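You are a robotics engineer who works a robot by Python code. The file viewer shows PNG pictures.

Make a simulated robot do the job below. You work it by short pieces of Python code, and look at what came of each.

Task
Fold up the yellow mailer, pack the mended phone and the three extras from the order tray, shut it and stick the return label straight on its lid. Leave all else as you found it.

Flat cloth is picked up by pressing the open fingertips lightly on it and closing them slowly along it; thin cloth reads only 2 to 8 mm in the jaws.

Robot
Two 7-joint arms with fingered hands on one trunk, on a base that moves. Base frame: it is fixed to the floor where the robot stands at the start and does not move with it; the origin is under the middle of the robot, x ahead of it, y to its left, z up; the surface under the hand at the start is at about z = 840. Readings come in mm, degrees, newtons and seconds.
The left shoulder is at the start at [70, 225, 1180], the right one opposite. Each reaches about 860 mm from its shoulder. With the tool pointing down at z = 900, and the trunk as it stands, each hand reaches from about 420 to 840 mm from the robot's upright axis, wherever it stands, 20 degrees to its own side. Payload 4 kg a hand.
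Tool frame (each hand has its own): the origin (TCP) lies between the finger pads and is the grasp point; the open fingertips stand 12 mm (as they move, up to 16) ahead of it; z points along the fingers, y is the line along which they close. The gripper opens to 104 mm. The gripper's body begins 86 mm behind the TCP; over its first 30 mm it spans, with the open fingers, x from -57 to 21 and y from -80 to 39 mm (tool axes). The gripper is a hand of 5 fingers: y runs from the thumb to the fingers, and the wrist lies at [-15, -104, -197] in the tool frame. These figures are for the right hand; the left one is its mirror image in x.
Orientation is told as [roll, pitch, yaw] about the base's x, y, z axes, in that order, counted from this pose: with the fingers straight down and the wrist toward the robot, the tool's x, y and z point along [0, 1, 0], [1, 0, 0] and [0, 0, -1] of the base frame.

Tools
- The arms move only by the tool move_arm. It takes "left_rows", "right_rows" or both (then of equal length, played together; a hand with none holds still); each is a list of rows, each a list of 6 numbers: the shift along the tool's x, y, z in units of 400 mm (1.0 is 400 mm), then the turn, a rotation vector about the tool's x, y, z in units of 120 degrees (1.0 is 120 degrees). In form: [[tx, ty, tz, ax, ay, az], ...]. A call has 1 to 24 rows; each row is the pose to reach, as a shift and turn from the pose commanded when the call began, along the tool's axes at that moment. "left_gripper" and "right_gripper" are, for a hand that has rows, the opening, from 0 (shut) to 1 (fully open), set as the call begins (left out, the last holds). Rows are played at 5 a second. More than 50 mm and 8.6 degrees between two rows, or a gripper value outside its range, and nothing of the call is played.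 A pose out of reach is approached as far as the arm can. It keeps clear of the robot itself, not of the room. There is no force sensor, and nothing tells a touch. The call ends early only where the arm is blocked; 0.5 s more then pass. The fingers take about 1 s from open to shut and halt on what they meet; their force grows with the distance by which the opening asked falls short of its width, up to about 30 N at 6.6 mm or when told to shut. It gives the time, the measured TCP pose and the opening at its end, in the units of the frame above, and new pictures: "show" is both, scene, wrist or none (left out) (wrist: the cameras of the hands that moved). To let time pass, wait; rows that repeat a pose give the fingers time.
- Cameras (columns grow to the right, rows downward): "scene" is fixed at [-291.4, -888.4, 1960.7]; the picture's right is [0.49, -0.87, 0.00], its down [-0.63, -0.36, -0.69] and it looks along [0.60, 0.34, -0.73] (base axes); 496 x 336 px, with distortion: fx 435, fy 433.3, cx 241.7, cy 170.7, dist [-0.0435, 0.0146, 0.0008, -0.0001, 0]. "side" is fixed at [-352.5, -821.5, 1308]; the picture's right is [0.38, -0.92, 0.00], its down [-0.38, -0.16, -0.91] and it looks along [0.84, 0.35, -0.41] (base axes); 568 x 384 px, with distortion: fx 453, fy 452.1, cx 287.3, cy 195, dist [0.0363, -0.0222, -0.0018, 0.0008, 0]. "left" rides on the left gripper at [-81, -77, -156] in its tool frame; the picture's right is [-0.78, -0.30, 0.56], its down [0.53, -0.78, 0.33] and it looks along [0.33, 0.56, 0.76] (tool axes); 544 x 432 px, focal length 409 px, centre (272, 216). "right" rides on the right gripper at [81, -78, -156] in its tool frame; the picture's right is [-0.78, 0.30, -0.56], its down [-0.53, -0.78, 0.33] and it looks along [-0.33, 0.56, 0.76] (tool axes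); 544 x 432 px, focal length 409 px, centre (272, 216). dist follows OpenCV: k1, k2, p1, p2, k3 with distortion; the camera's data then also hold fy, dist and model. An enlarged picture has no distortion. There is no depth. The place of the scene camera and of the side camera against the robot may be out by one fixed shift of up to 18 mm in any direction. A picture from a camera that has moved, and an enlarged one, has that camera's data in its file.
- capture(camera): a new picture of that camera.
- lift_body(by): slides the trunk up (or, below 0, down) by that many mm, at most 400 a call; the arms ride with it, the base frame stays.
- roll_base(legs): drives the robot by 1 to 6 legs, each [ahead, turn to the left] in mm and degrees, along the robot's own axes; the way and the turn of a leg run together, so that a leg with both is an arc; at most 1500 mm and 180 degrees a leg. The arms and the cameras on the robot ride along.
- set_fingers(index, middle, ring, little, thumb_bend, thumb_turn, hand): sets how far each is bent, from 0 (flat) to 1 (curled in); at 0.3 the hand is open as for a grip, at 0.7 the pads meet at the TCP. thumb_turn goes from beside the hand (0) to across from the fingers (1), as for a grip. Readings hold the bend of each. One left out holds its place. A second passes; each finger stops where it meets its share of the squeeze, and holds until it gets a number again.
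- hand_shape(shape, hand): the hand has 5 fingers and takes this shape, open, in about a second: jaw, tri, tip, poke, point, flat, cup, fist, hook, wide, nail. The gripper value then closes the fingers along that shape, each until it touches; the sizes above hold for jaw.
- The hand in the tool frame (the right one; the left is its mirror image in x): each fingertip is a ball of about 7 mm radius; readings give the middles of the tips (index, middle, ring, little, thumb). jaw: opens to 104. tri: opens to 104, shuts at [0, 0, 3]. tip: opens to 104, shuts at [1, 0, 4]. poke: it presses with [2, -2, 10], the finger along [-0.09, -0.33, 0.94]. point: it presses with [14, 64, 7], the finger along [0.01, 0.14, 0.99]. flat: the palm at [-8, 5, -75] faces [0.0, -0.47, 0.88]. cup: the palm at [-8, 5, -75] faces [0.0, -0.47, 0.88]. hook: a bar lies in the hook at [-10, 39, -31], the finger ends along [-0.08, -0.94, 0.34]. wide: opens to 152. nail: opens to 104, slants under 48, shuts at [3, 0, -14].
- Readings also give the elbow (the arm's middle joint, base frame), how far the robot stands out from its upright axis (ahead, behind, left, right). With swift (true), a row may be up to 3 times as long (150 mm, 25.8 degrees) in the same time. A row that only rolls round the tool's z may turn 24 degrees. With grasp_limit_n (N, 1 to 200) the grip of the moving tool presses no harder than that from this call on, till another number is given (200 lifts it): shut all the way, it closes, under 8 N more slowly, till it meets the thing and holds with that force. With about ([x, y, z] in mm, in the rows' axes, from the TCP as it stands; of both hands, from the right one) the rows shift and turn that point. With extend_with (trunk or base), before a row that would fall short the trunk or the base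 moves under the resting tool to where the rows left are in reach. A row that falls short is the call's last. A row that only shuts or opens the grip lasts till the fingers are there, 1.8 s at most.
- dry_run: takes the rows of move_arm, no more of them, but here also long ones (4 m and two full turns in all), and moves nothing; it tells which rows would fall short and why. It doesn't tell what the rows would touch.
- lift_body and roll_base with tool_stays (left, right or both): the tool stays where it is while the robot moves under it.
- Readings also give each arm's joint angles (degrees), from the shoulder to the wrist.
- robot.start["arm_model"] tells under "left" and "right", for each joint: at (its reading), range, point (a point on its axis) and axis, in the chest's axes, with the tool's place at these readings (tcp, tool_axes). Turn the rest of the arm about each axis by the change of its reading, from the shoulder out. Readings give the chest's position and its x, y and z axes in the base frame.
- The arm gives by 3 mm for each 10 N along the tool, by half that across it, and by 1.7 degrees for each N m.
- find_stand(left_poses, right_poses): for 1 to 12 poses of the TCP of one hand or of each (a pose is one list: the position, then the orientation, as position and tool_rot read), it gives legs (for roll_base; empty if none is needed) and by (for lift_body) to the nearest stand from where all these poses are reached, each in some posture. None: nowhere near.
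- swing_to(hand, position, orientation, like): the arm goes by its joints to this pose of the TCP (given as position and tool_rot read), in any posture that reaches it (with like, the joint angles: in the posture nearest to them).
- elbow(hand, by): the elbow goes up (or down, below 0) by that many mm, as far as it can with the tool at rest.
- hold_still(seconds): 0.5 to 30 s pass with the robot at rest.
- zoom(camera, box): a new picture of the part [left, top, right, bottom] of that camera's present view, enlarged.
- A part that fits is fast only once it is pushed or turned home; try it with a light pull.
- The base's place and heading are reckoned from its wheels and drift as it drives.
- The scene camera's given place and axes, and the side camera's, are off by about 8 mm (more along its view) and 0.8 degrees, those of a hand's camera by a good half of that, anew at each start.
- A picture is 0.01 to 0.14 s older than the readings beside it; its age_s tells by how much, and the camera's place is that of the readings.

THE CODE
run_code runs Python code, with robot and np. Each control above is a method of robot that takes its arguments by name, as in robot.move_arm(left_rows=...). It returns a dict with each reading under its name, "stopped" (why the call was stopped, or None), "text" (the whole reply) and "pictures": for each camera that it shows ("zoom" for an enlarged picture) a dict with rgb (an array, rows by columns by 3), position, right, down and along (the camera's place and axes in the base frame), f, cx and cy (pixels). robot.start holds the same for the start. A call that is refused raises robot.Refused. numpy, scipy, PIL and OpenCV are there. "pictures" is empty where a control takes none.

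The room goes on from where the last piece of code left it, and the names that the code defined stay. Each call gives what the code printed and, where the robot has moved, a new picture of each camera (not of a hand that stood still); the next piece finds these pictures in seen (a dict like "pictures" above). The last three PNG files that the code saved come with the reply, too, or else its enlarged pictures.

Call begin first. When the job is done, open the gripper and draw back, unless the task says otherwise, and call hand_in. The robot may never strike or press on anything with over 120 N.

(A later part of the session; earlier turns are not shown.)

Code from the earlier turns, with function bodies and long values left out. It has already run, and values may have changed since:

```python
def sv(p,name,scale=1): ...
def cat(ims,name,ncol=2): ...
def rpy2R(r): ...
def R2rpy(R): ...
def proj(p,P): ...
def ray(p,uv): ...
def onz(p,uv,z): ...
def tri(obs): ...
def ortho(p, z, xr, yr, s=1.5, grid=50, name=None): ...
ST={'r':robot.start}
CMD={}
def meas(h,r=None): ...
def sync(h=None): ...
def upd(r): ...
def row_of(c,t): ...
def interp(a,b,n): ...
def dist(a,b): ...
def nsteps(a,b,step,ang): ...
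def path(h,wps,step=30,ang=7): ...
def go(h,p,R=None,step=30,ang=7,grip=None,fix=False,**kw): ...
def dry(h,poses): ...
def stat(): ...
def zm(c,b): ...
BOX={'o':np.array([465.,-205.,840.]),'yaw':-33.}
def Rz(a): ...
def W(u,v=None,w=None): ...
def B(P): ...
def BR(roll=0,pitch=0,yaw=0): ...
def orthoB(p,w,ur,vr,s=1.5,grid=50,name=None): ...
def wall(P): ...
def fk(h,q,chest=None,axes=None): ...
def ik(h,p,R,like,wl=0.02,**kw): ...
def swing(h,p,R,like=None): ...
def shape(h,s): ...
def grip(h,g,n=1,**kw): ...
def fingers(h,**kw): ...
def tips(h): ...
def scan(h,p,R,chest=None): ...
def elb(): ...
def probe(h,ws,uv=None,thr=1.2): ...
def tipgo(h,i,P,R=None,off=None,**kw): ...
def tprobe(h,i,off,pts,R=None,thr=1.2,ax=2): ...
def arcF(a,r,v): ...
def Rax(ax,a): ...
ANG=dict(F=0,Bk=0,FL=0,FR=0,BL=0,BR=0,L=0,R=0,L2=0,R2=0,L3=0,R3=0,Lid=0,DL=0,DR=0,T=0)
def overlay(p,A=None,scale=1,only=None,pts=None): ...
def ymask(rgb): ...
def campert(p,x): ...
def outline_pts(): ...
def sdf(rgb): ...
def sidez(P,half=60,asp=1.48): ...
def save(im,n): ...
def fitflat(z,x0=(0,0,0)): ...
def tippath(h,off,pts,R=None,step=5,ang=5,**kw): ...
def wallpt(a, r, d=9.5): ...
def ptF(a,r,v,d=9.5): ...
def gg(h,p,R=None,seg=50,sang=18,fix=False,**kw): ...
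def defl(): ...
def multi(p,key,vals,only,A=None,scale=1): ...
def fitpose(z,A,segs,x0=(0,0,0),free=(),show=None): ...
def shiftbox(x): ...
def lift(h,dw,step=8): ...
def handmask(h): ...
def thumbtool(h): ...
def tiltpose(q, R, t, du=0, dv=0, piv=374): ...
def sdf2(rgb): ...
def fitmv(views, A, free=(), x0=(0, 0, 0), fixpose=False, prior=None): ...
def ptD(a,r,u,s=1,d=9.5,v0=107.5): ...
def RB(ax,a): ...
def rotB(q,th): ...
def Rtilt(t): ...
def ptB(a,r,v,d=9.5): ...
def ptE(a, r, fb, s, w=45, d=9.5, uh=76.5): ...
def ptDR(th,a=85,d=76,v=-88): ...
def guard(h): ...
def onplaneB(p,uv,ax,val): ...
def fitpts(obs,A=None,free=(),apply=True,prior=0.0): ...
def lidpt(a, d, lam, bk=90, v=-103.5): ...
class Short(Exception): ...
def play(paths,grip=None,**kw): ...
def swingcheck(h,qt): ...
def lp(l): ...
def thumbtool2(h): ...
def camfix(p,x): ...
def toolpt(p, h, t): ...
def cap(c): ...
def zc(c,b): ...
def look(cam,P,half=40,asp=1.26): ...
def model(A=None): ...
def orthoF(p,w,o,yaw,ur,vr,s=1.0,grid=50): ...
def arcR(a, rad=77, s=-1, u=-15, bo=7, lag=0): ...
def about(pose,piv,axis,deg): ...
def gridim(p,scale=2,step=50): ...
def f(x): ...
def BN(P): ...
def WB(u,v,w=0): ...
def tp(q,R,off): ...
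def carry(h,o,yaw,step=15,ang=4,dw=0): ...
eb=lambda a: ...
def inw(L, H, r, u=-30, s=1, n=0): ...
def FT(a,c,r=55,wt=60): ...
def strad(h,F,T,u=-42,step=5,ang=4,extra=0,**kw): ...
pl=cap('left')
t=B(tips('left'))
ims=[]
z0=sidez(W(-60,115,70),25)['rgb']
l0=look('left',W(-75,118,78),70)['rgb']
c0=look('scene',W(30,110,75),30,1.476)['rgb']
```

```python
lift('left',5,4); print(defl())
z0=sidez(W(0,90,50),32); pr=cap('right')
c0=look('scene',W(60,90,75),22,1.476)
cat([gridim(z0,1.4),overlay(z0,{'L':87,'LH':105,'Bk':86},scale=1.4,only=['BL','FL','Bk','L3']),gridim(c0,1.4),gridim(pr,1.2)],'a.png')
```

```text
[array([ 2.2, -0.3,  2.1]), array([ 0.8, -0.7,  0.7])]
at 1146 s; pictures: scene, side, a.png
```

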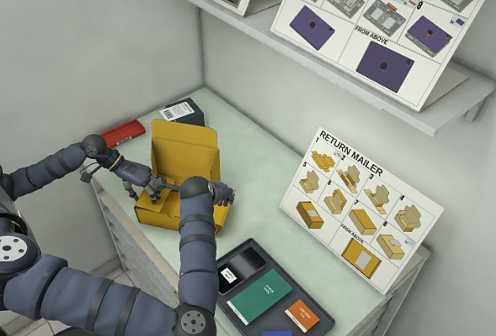

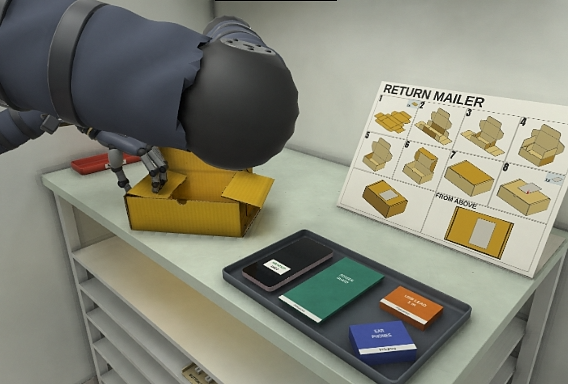

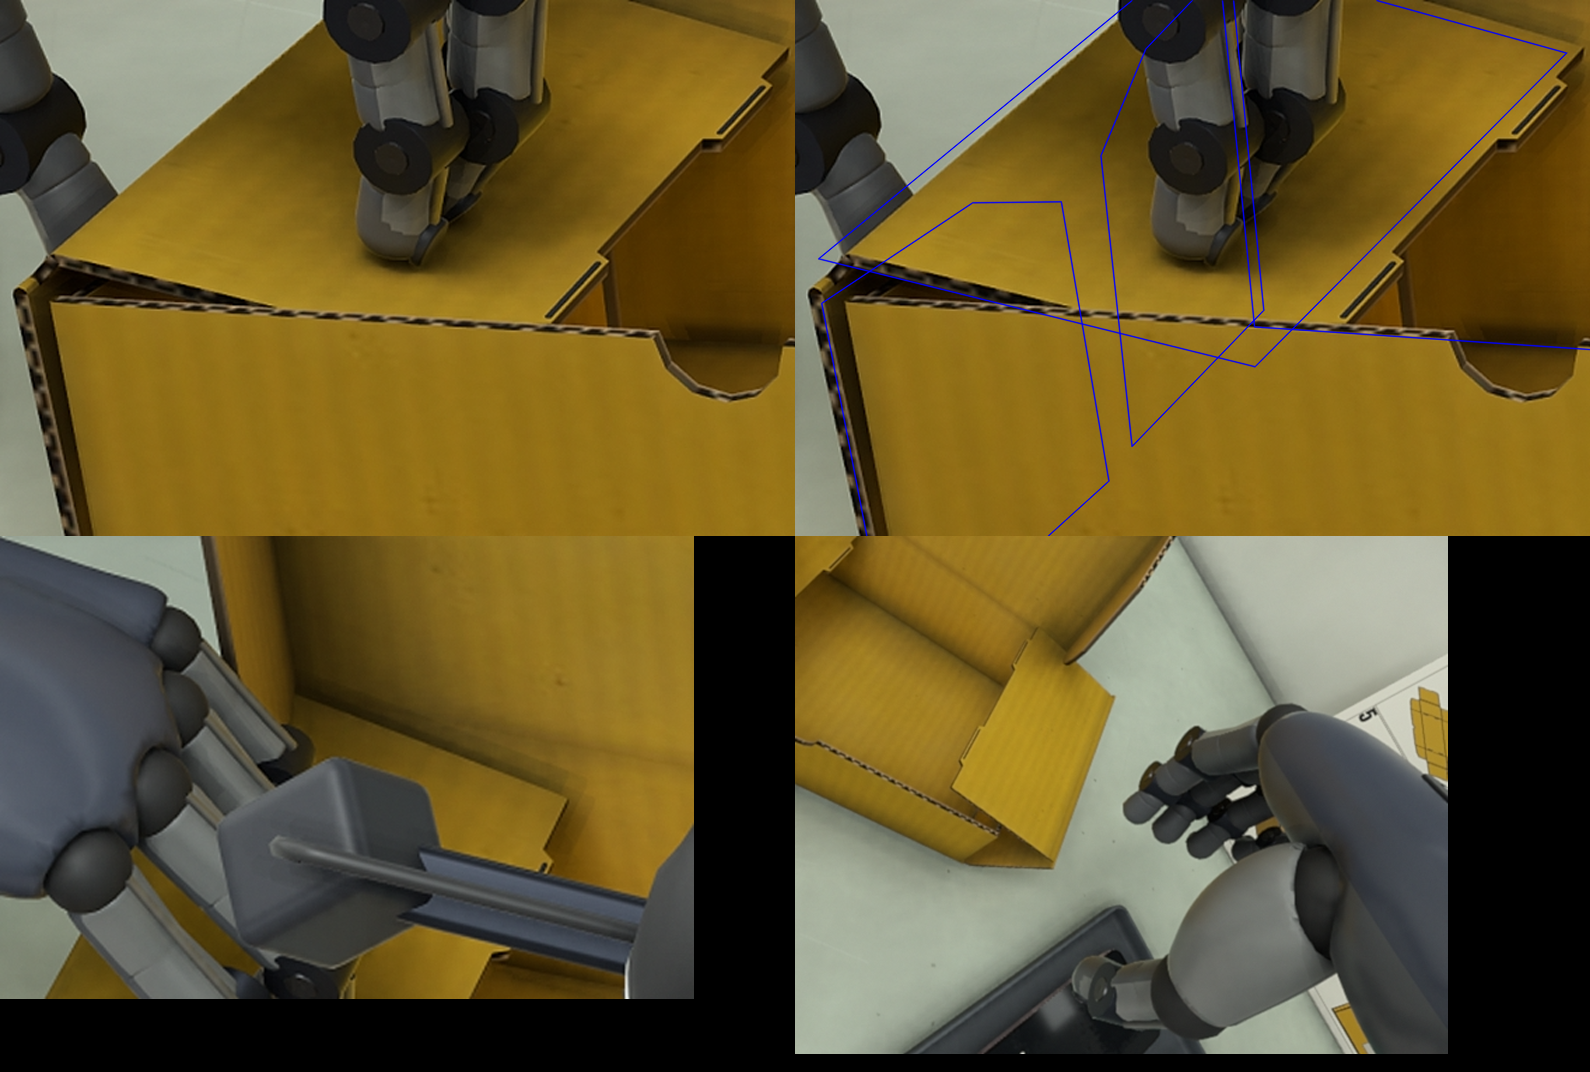

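```python
sync('left')
strad('left',(70,98),(136,62)); strad('left',(84,112),(152,58)); strad('left',(92,125),(172,62),step=8)
strad('left',(95,150),(195,105),step=12,ang=6); guard('left')
upd(robot.hold_still(seconds=1.5))
z0=sidez(W(0,90,50),36); pl=cap('left')
cat([gridim(z0,1.4),gridim(pl,1.4)],'a.png')
```

```text
pitch -29 g 0.58 F [-31.  70.  94.] T [-41. 137.  61.] want [70. 98.] [136.  62.] defl [ 0.3  0.2 -2.1]
pitch -38 g 0.69 F [-32.  85. 109.] T [-42. 154.  57.] want [ 84. 112.] [152.  58.] defl [-0.1  1.1 -1.8]
pitch -38 g 0.83 F [-33.  91. 122.] T [-43. 172.  59.] want [ 92. 125.] [172.  62.] defl [-1.5 -0.8 -1.6]
pitch -24 g 0.91 F [-33.  96. 146.] T [-44. 197. 103.] want [ 95. 150.] [195. 105.] defl [-1.9  0.7 -1.7]
at 1153 s; pictures: scene, left, side, a.png
```

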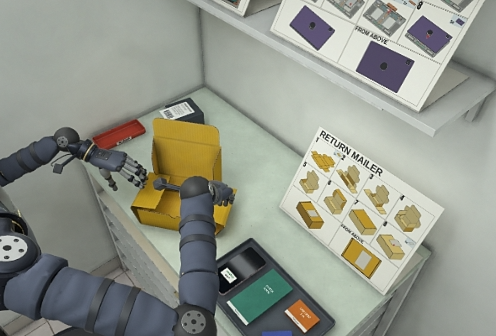

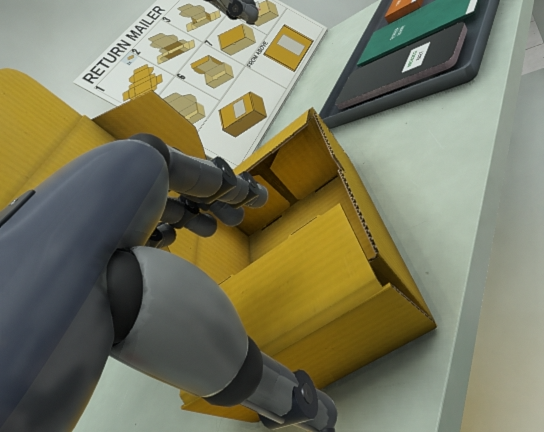

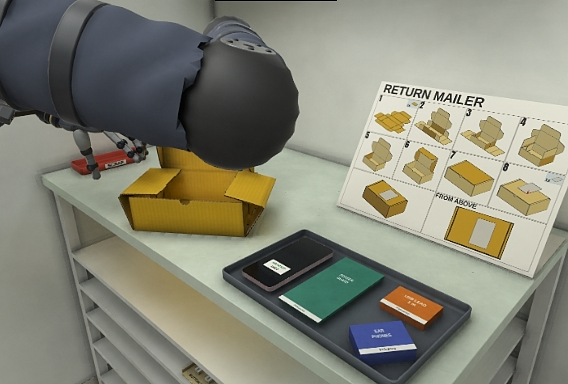

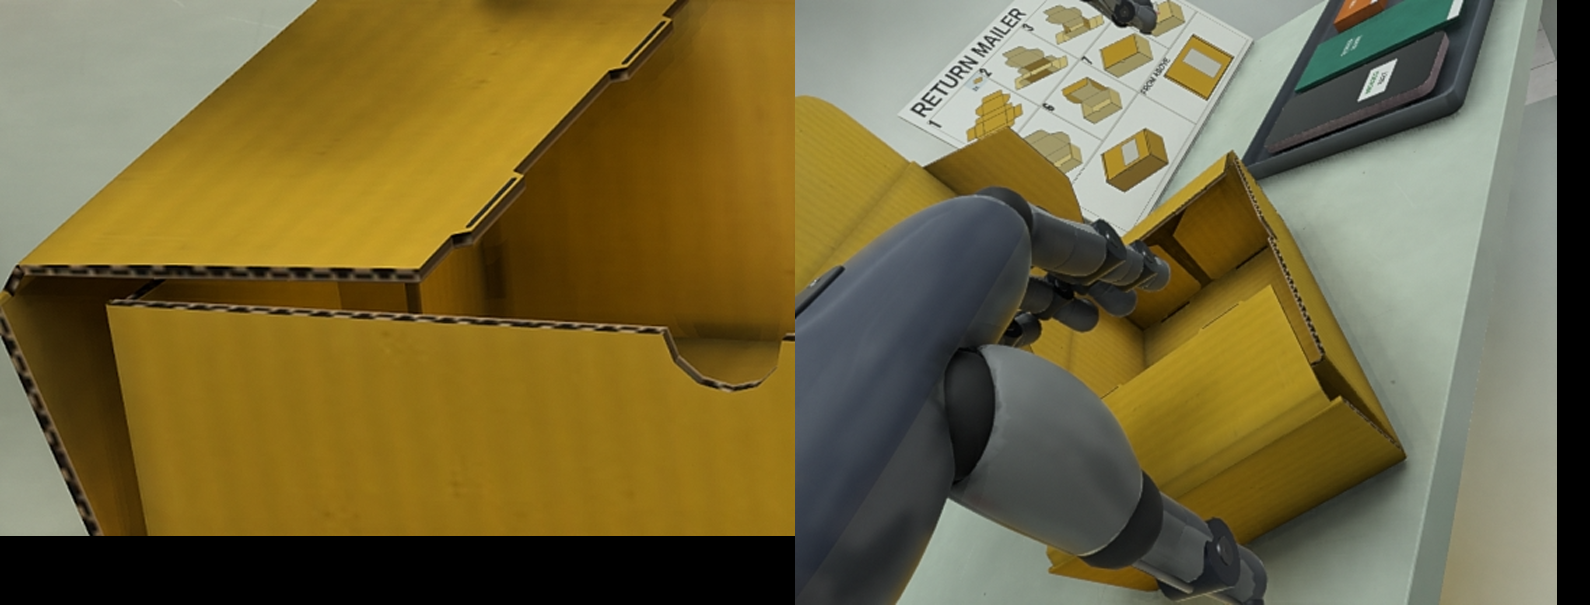

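```python
pr=cap('right')
cat([overlay(pl,{'L':72,'LH':108,'Bk':83,'R':64},scale=1.5),overlay(pr,{'L':72,'LH':108,'Bk':83,'R':64},scale=1.5)],'a.png')
cat([gridim(pl,1.5),gridim(pr,1.5)],'b.png')
```

```text
at 1153 s; pictures: a.png, b.png
```

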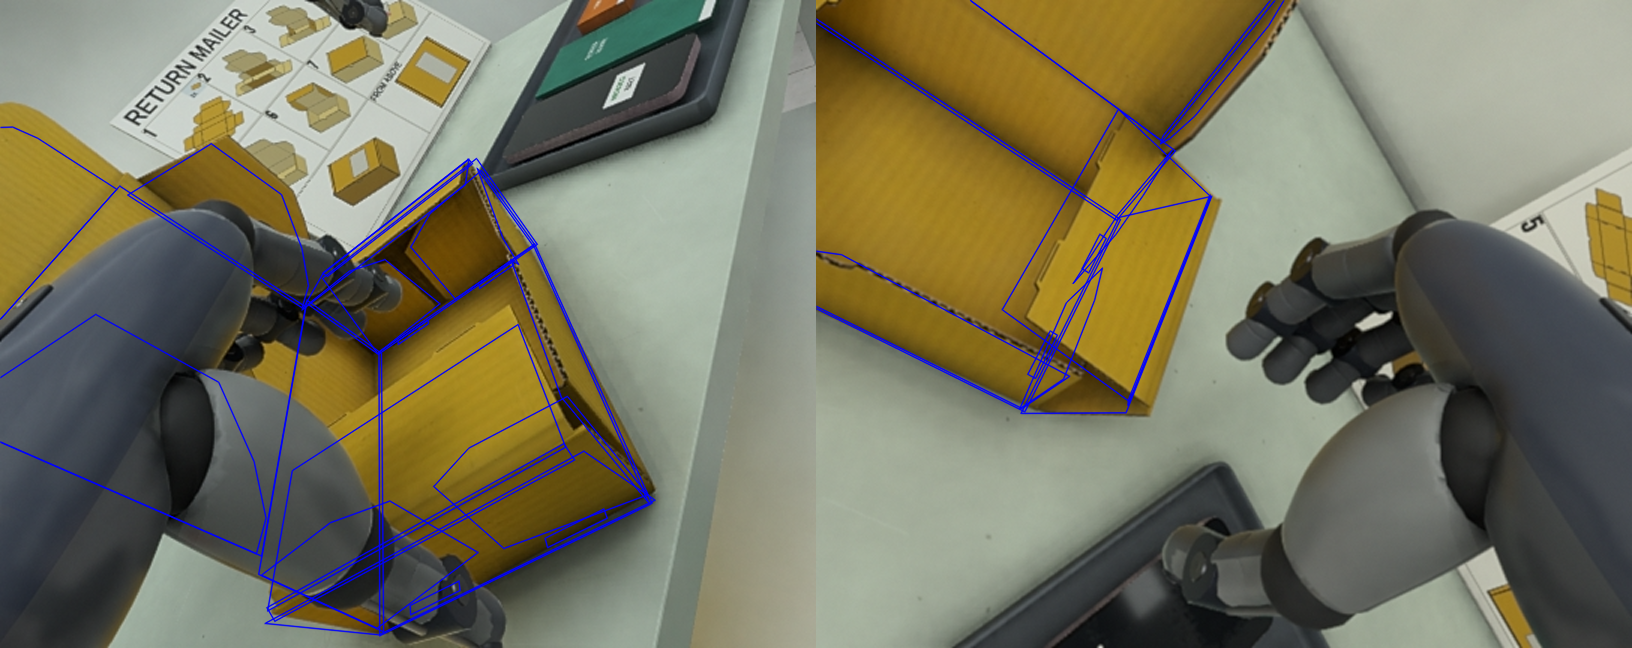

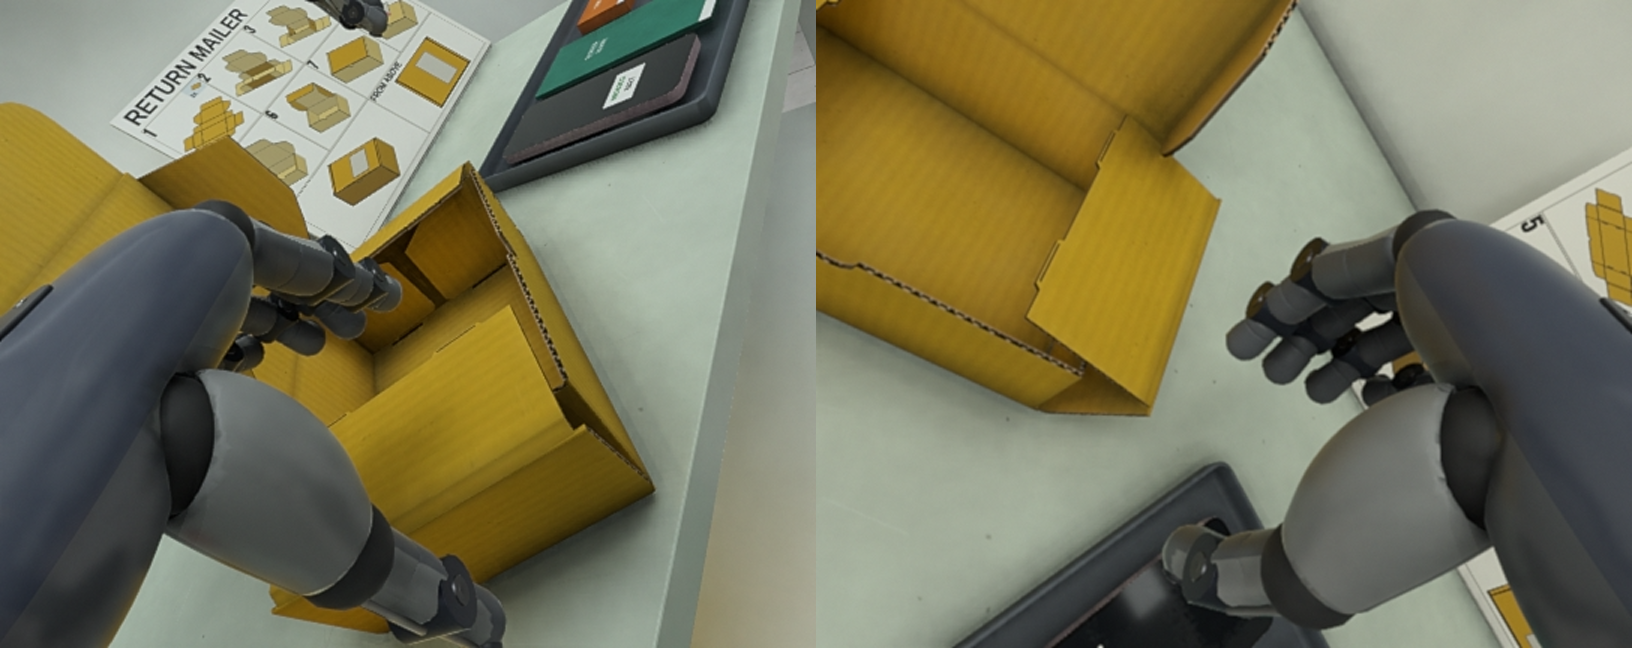

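```python
s=1.5; ANG.update({'L':72,'LH':108,'Bk':83,'R':64})
def px(*a): return np.array(a)/s
fitpts([(pr,(-78,-120,1),px(224,410)),(pr,('F',1),px(266,374)),(pr,('R',1),px(334,415)),(pr,('R',2),px(404,200)),(pr,('R3',1),px(212,317)),(pr,('R3',2),px(311,115)),
(pl,(-78,120,1),px(654,489)),(pl,('F',5),px(567,385)),(pl,('L',1),px(586,427)),(pl,('L3',1),px(512,305)),(pl,('Lid',1),px(127,172)),(pl,('DR',4),px(224,136))],free=('F','L','LH','R','RH','Bk','DR'))
M=model(); print(M['R3'].round(),M['L3'].round(),M['DR'].round(),BN(BOX['o']))
sync('right'); grip('right',0.12,n=3)
gg('right',W(-52,-102,135),BR(0,0,0),fix=True)
z0=sidez(W(0,90,50),36); pl=cap('left'); pr=cap('right')
cat([overlay(pl,scale=1.5),overlay(pr,scale=1.5)],'a.png'); print(B(tips('right')).round())
```

```text
fit [  1.3  -3.6   2.   87.   73.8 103.2  59.1 109.5  87.   94.2] res [[-1.1, 1.3], [1.4, 0.3], [-1.0, -1.0], [0.2, -1.7], [0.2, 0.9], [0.9, 0.9], [2.1, 1.1], [-0.5, -1.5], [-0.5, 0.0], [-0.8, 0.7], [0.4, 1.2], [1.0, 0.6]]
[[ -74. -156.   73.]
 [ -71.  -81.   88.]
 [  71.  -81.   88.]
 [  74. -156.   73.]] [[-74. 137.  80.]
 [-71.  61.  84.]
 [ 71.  61.  84.]
 [ 74. 137.  80.]] [[  81. -106.   81.]
 [  62. -105.   91.]
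 [  42. -103.  115.]
 [  20. -101.  152.]
 [  25. -101.  204.]
 [  95. -106.  222.]] [   9.4 -130.1    0. ]
[[ -39.  -96.  131.]
 [ -38. -111.  131.]
 [ -37. -128.  135.]
 [ -36. -143.  147.]
 [ -66. -101.  133.]]
at 1157 s; pictures: scene, right, side, a.png
```

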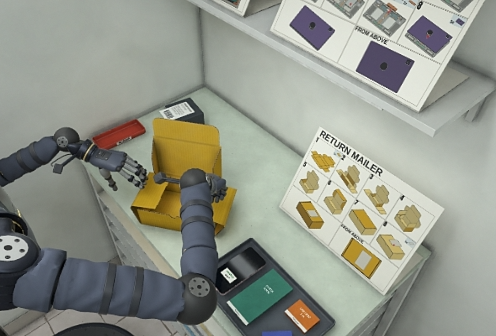

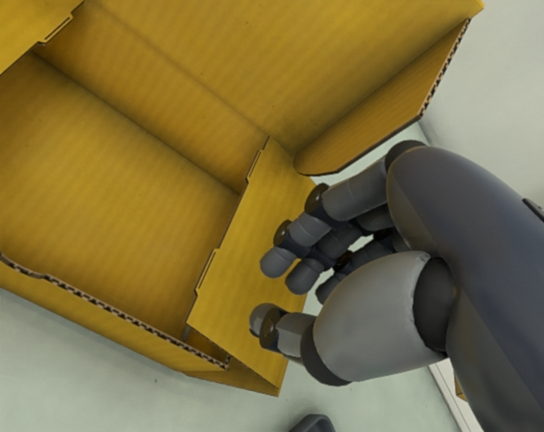

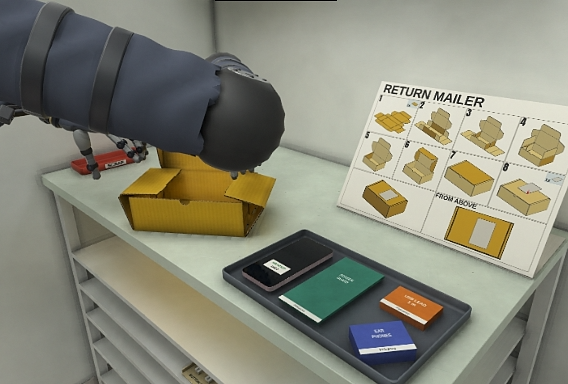

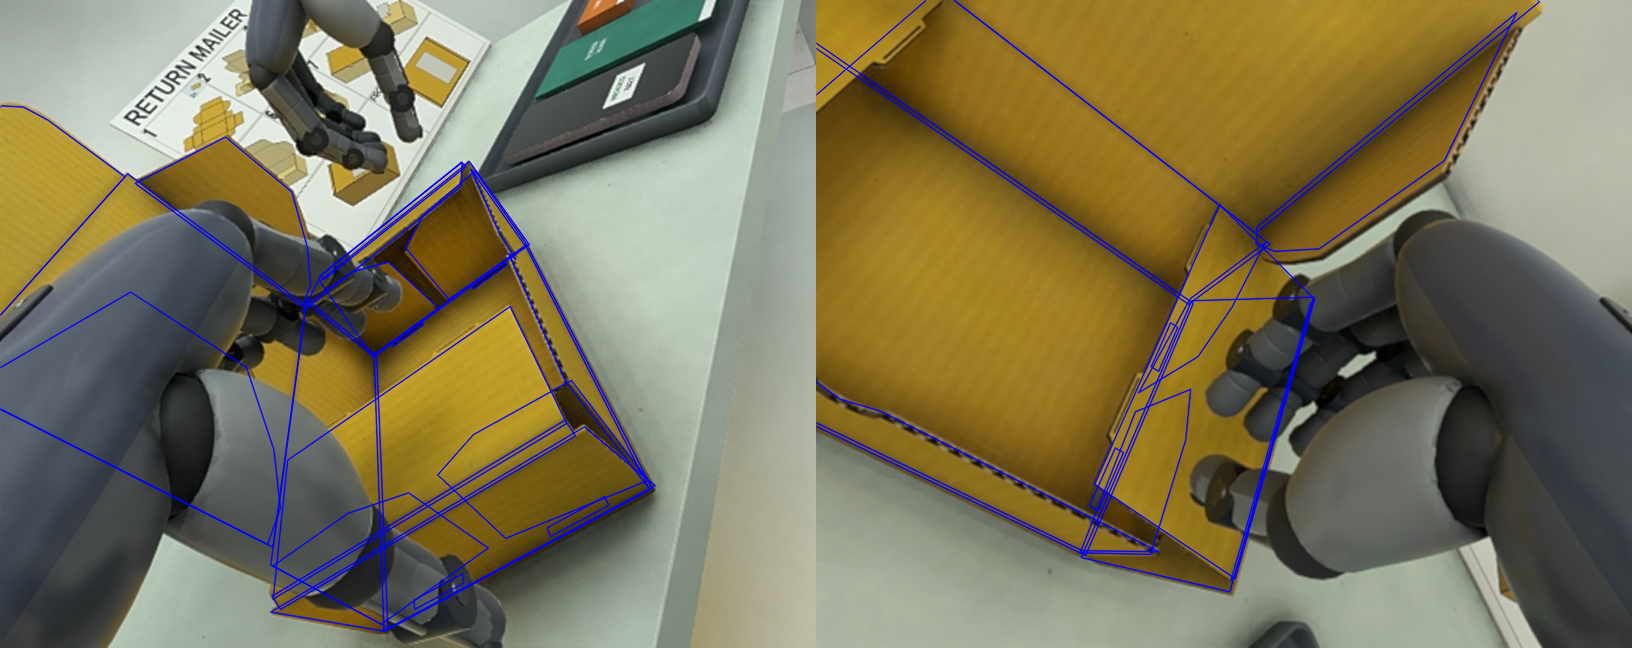

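```python
go('right',W(-50,-108,100),step=10)
for w in (92,88,85):
    go('right',W(-50,-108,w),step=3); print(w,defl()[1],B(tips('right'))[[0,1,4]].round().tolist())
sync('left')
strad('left',(90,118),(160,58),step=10,ang=6); guard('left')
for F,T in (((80,106),(144,58)),((70,102),(135,58)),((62,100),(127,58))): strad('left',F,T)
z0=sidez(W(0,90,50),36); pl=cap('left'); pr=cap('right')
cat([gridim(z0,1.2),multi(z0,'BL',[90,100,110],['BL'],A={'Bk':90},scale=1.2),overlay(pl,{'L':90},scale=1.2),overlay(pr,{'L':90,'Bk':90},scale=1.2)],'a.png')
```

```text
92 [1.7 0.3 2.8] [[-36.0, -102.0, 90.0], [-35.0, -118.0, 91.0], [-62.0, -108.0, 92.0]]
88 [1.8 0.1 6.3] [[-36.0, -102.0, 92.0], [-35.0, -118.0, 90.0], [-62.0, -108.0, 91.0]]
85 [2.  0.6 9.3] [[-36.0, -101.0, 90.0], [-35.0, -118.0, 90.0], [-62.0, -108.0, 91.0]]
pitch -41 g 0.74 F [-29.  88. 118.] T [-41. 159.  59.] want [ 90. 118.] [160.  58.] defl [ 1.  -1.2  1. ]
pitch -37 g 0.62 F [-28.  81. 105.] T [-40. 142.  61.] want [ 80. 106.] [144.  58.] defl [2.9 0.8 0.9]
pitch -34 g 0.61 F [-28.  69. 101.] T [-39. 135.  58.] want [ 70. 102.] [135.  58.] defl [ 2.7 -1.   0.4]
pitch -33 g 0.6 F [-29.  61.  99.] T [-40. 129.  58.] want [ 62. 100.] [127.  58.] defl [1.7 0.1 0.8]
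at 1166 s; pictures: scene, right, left, side, a.png
```

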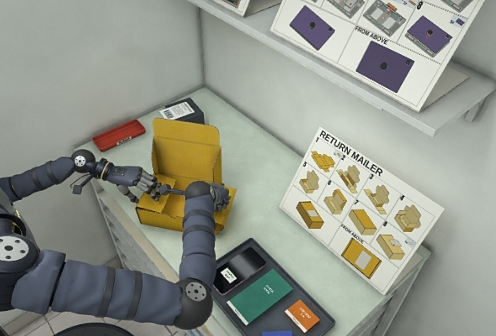

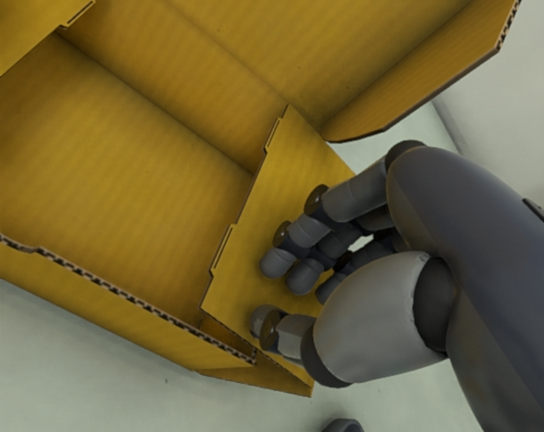

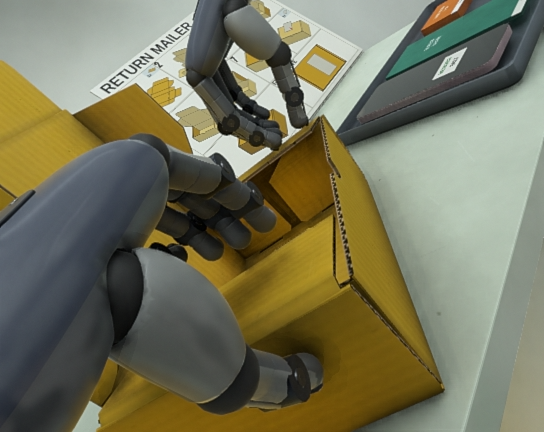

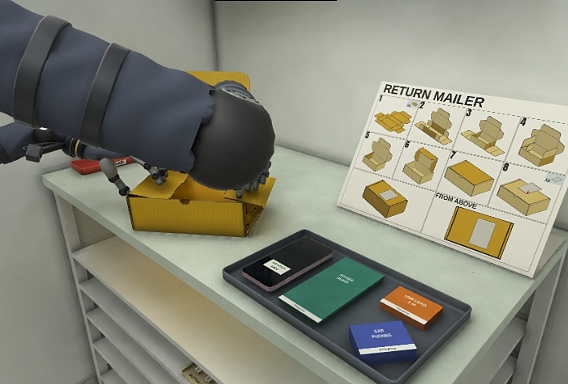

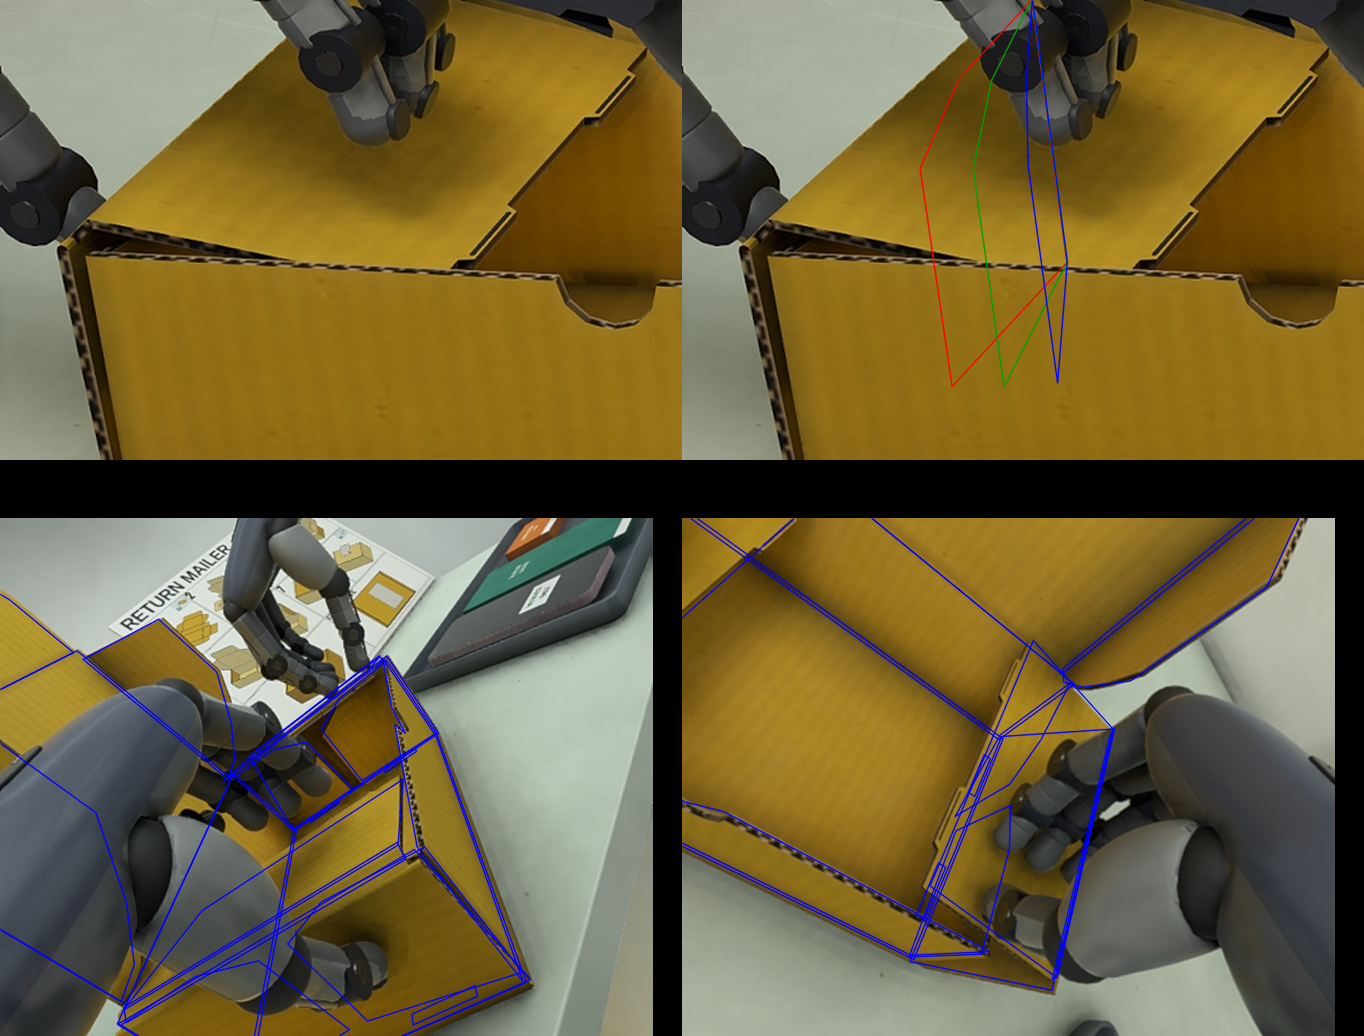

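```python
go('right',W(-50,-108,89),step=3)
def FT2(a,c,r,wt,dv=0):
    F,T=FT(a,c,r,wt); return F,T-[dv,0]
strad('left',(62,92),(124.5,58))
for c in (190,196,202,208,214,220):
    strad('left',*FT2(90,c,50,58-max(0,c-195)*0.45,2.5),step=3)
    if defl()[0][2]>4.5: break
z0=sidez(W(0,90,50),36); pl=cap('left'); pr=cap('right')
cat([gridim(z0,1.2),overlay(pl,{'L':90,'LH':c-90},scale=1.2)],'a.png'); print(c)
```

```text
pitch -29 g 0.54 F [-28.  60.  90.] T [-39. 125.  57.] want [62. 92.] [124.  58.] defl [ 3.3 -1.8 -0.1]
pitch -21 g 0.49 F [-28.  63.  81.] T [-40. 125.  58.] want [63. 83.] [125.  60.] defl [ 2.8 -1.6 -1.1]
pitch -17 g 0.47 F [-29.  62.  75.] T [-40. 124.  59.] want [63. 78.] [125.  60.] defl [ 2.1 -2.  -1.4]
pitch -14 g 0.46 F [-29.  63.  70.] T [-40. 125.  56.] want [64. 72.] [125.  57.] defl [ 1.7 -0.6 -0.9]
pitch -12 g 0.44 F [-29.  66.  67.] T [-41. 123.  56.] want [65. 67.] [125.  54.] defl [ 1.4 -0.3  1. ]
pitch -10 g 0.42 F [-31.  66.  61.] T [-42. 124.  51.] want [67. 62.] [125.  51.] defl [ 0.8 -1.6  0.4]
pitch -8 g 0.4 F [-29.  72.  57.] T [-40. 123.  50.] want [69. 57.] [125.  49.] defl [2.4 0.7 0.2]
220
at 1174 s; pictures: scene, left, side, a.png
```

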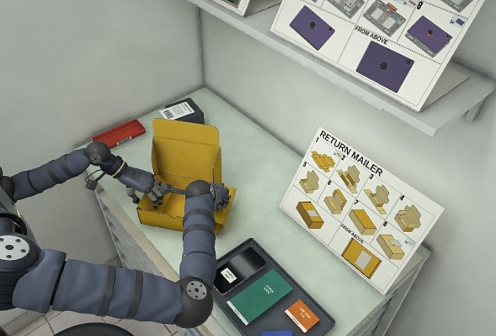

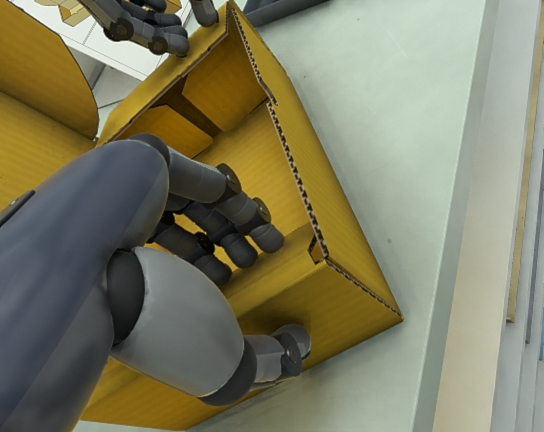

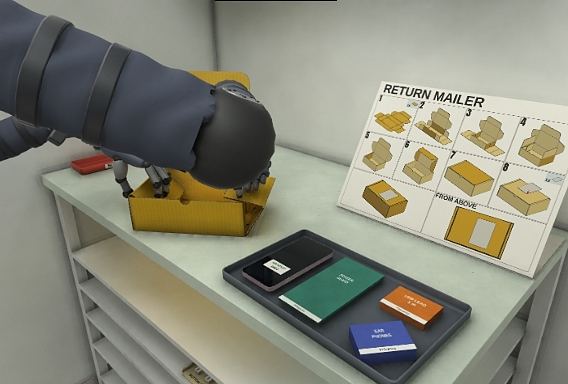

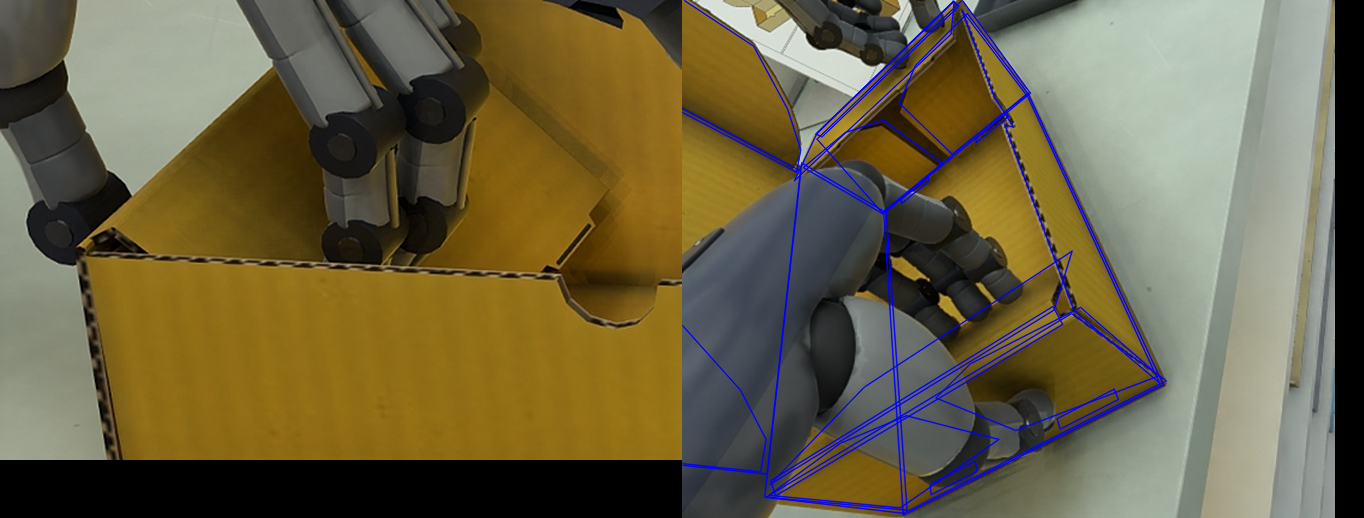

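```python
ims=[]
for c,r,wt in ((228,51,44),(236,52,39),(244,53,34),(251,54,30),(257,54,28)):
    strad('left',*FT2(90,c,r,wt,1.5),step=3)
    if defl()[0][2]>4.5: break
z0=sidez(W(0,90,50),36); pl=cap('left'); pr=cap('right')
cat([gridim(z0,1.2),overlay(pl,{'L':90,'LH':c-90},scale=1.2,only=['L3','slotL1','slotL-1']),gridim(pr,1.2),gridim(look('scene',W(30,100,40),25,1.476),1.3)],'a.png'); print(c)
```

```text
pitch -4 g 0.37 F [-30.  74.  48.] T [-40. 126.  45.] want [72. 50.] [126.  46.] defl [ 2.  -0.5 -1.3]
pitch -2 g 0.33 F [-30.  80.  44.] T [-41. 120.  43.] want [77. 43.] [126.  41.] defl [ 1.  -0.1  0.7]
pitch -1 g 0.28 F [-29.  81.  39.] T [-40. 123.  39.] want [82. 37.] [126.  36.] defl [ 1.5 -1.3  1.7]
pitch 0 g 0.23 F [-30.  90.  32.] T [-41. 118.  34.] want [87. 32.] [126.  32.] defl [ 0.7 -0.4  0.3]
pitch 1 g 0.18 F [-29.  91.  32.] T [-41. 120.  33.] want [92. 30.] [126.  30.] defl [ 1.3 -1.6  2.5]
257
at 1180 s; pictures: scene, left, side, a.png
```

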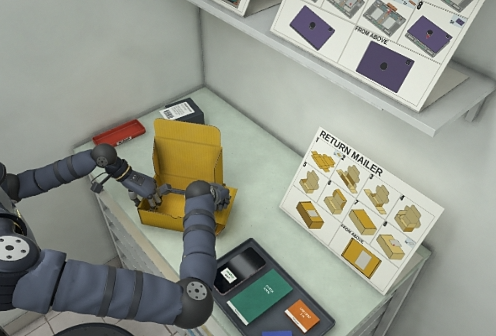

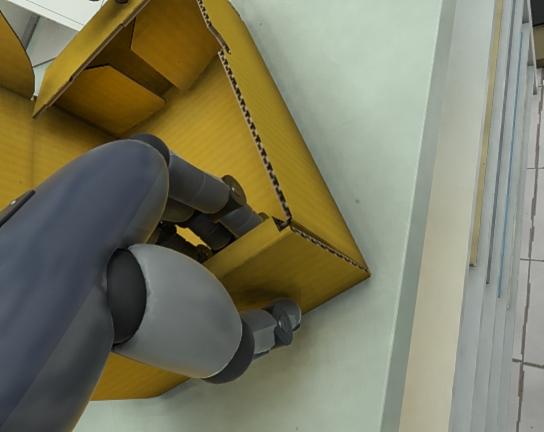

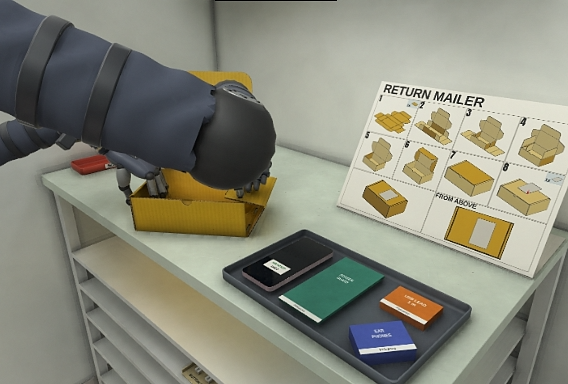

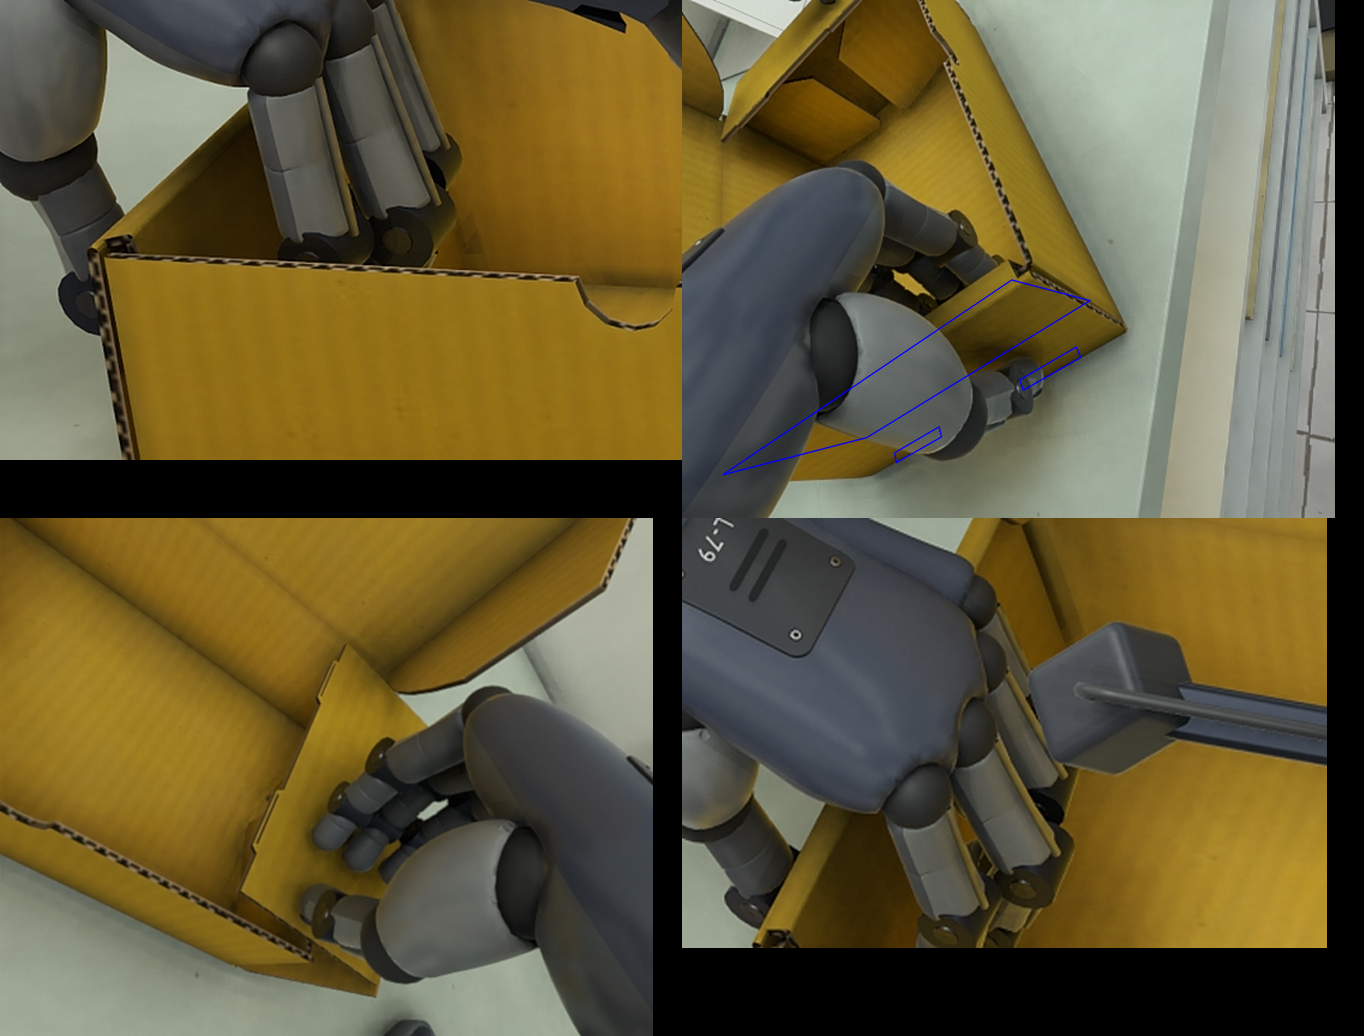

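```python
go('right',W(-50,-112,120),step=6)
sync('left'); q=B(CMD['left'][0]); print(q)
go('left',W(-42,107,33),BR(0,0,-90),step=3)
for F in (8,16,28):
    grip('left',0,n=3,grasp_limit_n=F); print(F,ST['r']['left_gripper_width'],B(tips('left'))[[0,1,2,4]].round(1).tolist(),defl()[0])
upd(robot.hold_still(seconds=3)); print(ST['r']['left_gripper_width'])
z0=sidez(W(0,90,50),36); pl=cap('left'); pr=cap('right')
cat([gridim(z0,1.2),overlay(pl,{'L':90,'LH':180},scale=1.2,only=['L3','slotL1','slotL-1']),gridim(pr,1.2),gridim(look('scene',W(30,100,40),25,1.476),1.3)],'a.png')
```

```text
[-39.9 107.2  32.8]
8 15.7 [[-48.8, 95.0, 28.4], [-31.1, 93.6, 29.4], [-15.4, 92.4, 32.4], [-43.0, 121.0, 30.6]] [-0.2  1.5 -0.8]
16 12.4 [[-48.3, 97.0, 29.2], [-30.9, 96.3, 29.6], [-16.1, 95.2, 33.4], [-42.9, 117.1, 32.2]] [-0.4  1.2 -0.7]
28 9.7 [[-52.0, 97.1, 29.3], [-30.9, 97.7, 29.8], [-15.2, 97.1, 33.8], [-43.2, 115.3, 31.3]] [-0.1  1.2 -0.6]
8.1
at 1188 s; pictures: scene, right, left, side, a.png
```

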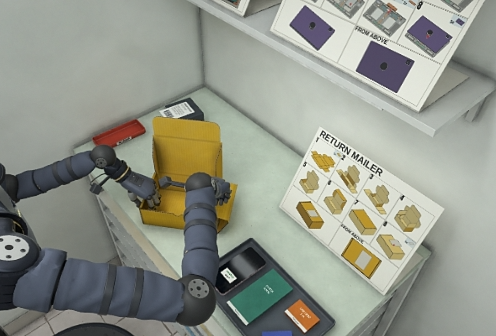

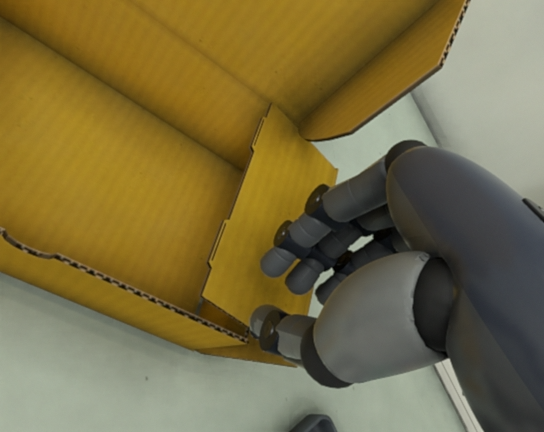

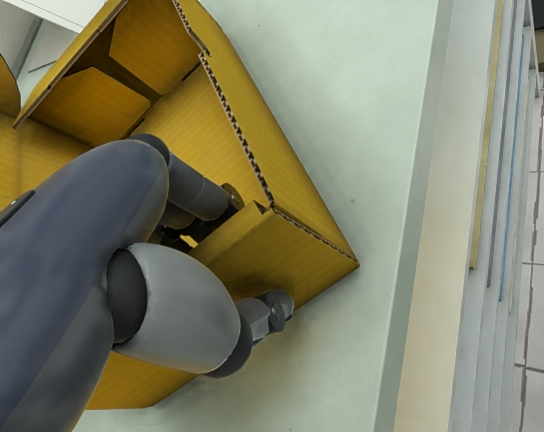

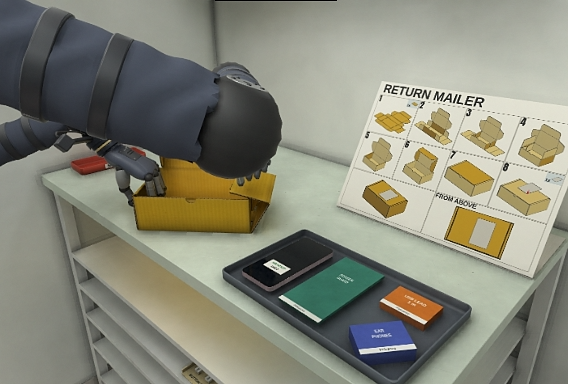

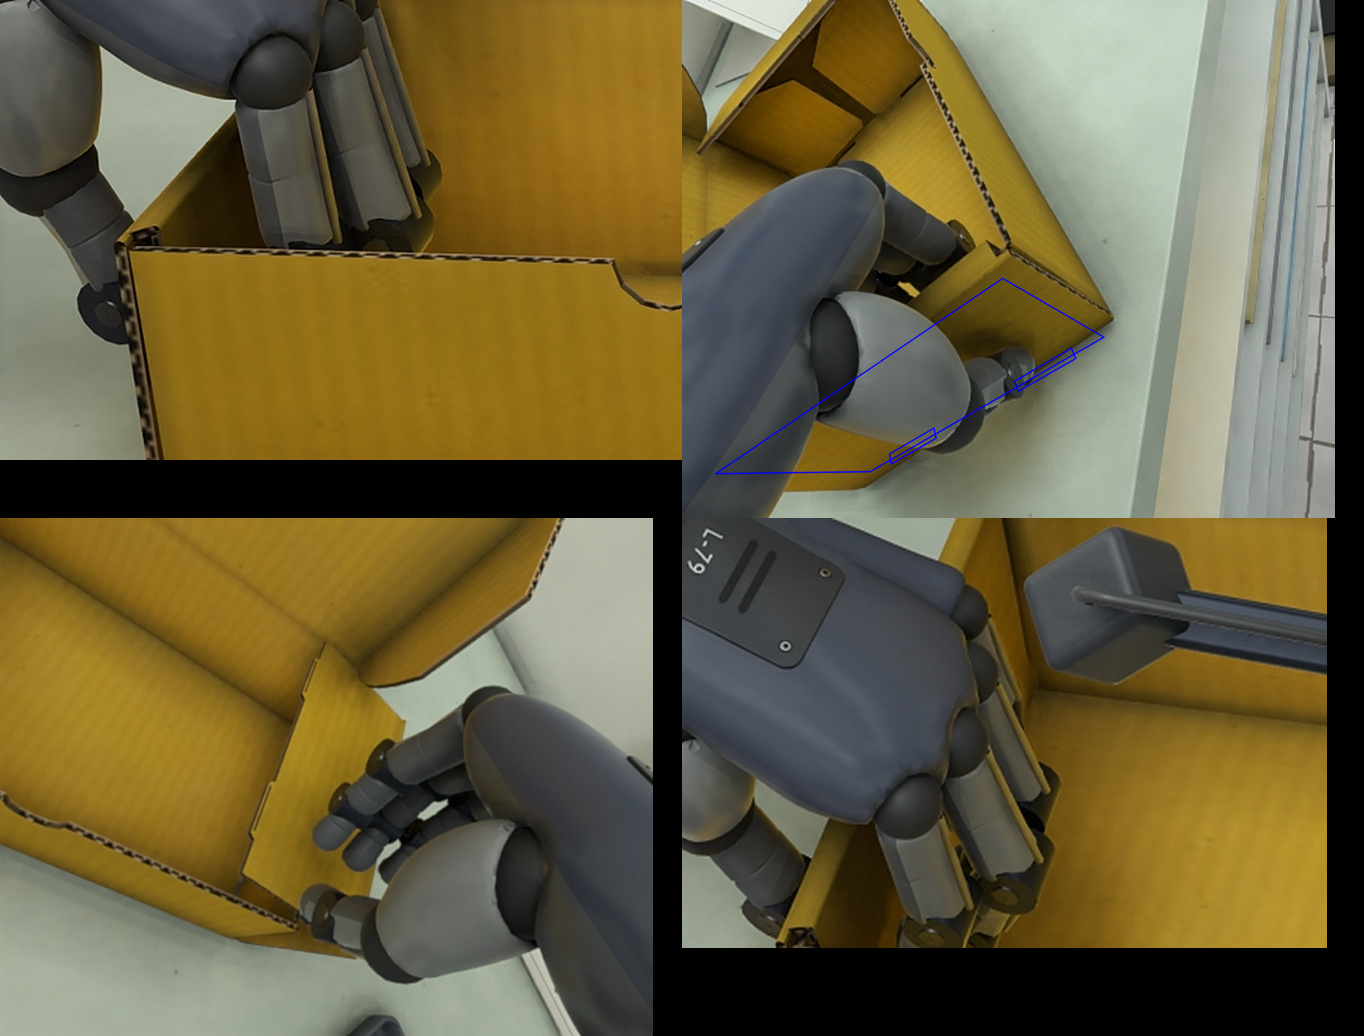

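```python
ANG.update(L=90,LH=180,Bk=89,BL=90,FL=90)
fitpts([(pl,(-78,120,1),(358,265)),(pl,('F',5),(273,207)),(pl,('F',4),(200,53)),(pr,(-78,-120,1),(199,351)),(pr,('F',1),(250,339))],free=('F',))
print(BOX,BN(BOX['o']))
sync('right'); gg('right',W(-75,-150,150),BR(0,0,0)); gg('right',WB(-130,-400,190),rpy2R([0,0,25]))
carry('left',WB(-5,-120),-3,dw=1.0); guard('left')
carry('left',WB(-20,-110),-22); guard('left')
lift('left',-1)
pl=cap('left'); pr=cap('right'); cat([overlay(pl,scale=1.5),overlay(pr,scale=1.5)],'a.png'); stat(); print(elb())
```

```text
fit [ 9.1 -5.8  4.  86.3] res [[0.6, 0.7], [-0.4, -0.9], [-0.0, 1.1], [-0.8, -0.4], [1.6, 0.9]]
{'o': array([ 417.5, -298. ,  840. ]), 'yaw': np.float64(19.717682729966047)} [  20.2 -129.4    0. ]
left [390.1, -139.5, 873.3] [0.0, 0.0, -115.8] w 7.0 j [23.8, 29.0, -26.0, 89.0, 70.4, -86.1, -69.8] elb [218.9, 156.3, 1038.1] err [-0.4  2.2  0.3]
right [180.1, -496.9, 1029.9] [0.1, -0.3, 25.2] w 12.1 j [58.8, 80.6, -72.0, 129.1, 77.4, -45.9, 1.4] elb [-193.6, -676.1, 1268.4] err [-0.2 -0.1 -0.1]
base [-112.1, -111.8, -22.2] chest [-111.4, -116.0, 1301.0] t 1197.8
165
at 1198 s; pictures: scene, right, left, side, a.png
```

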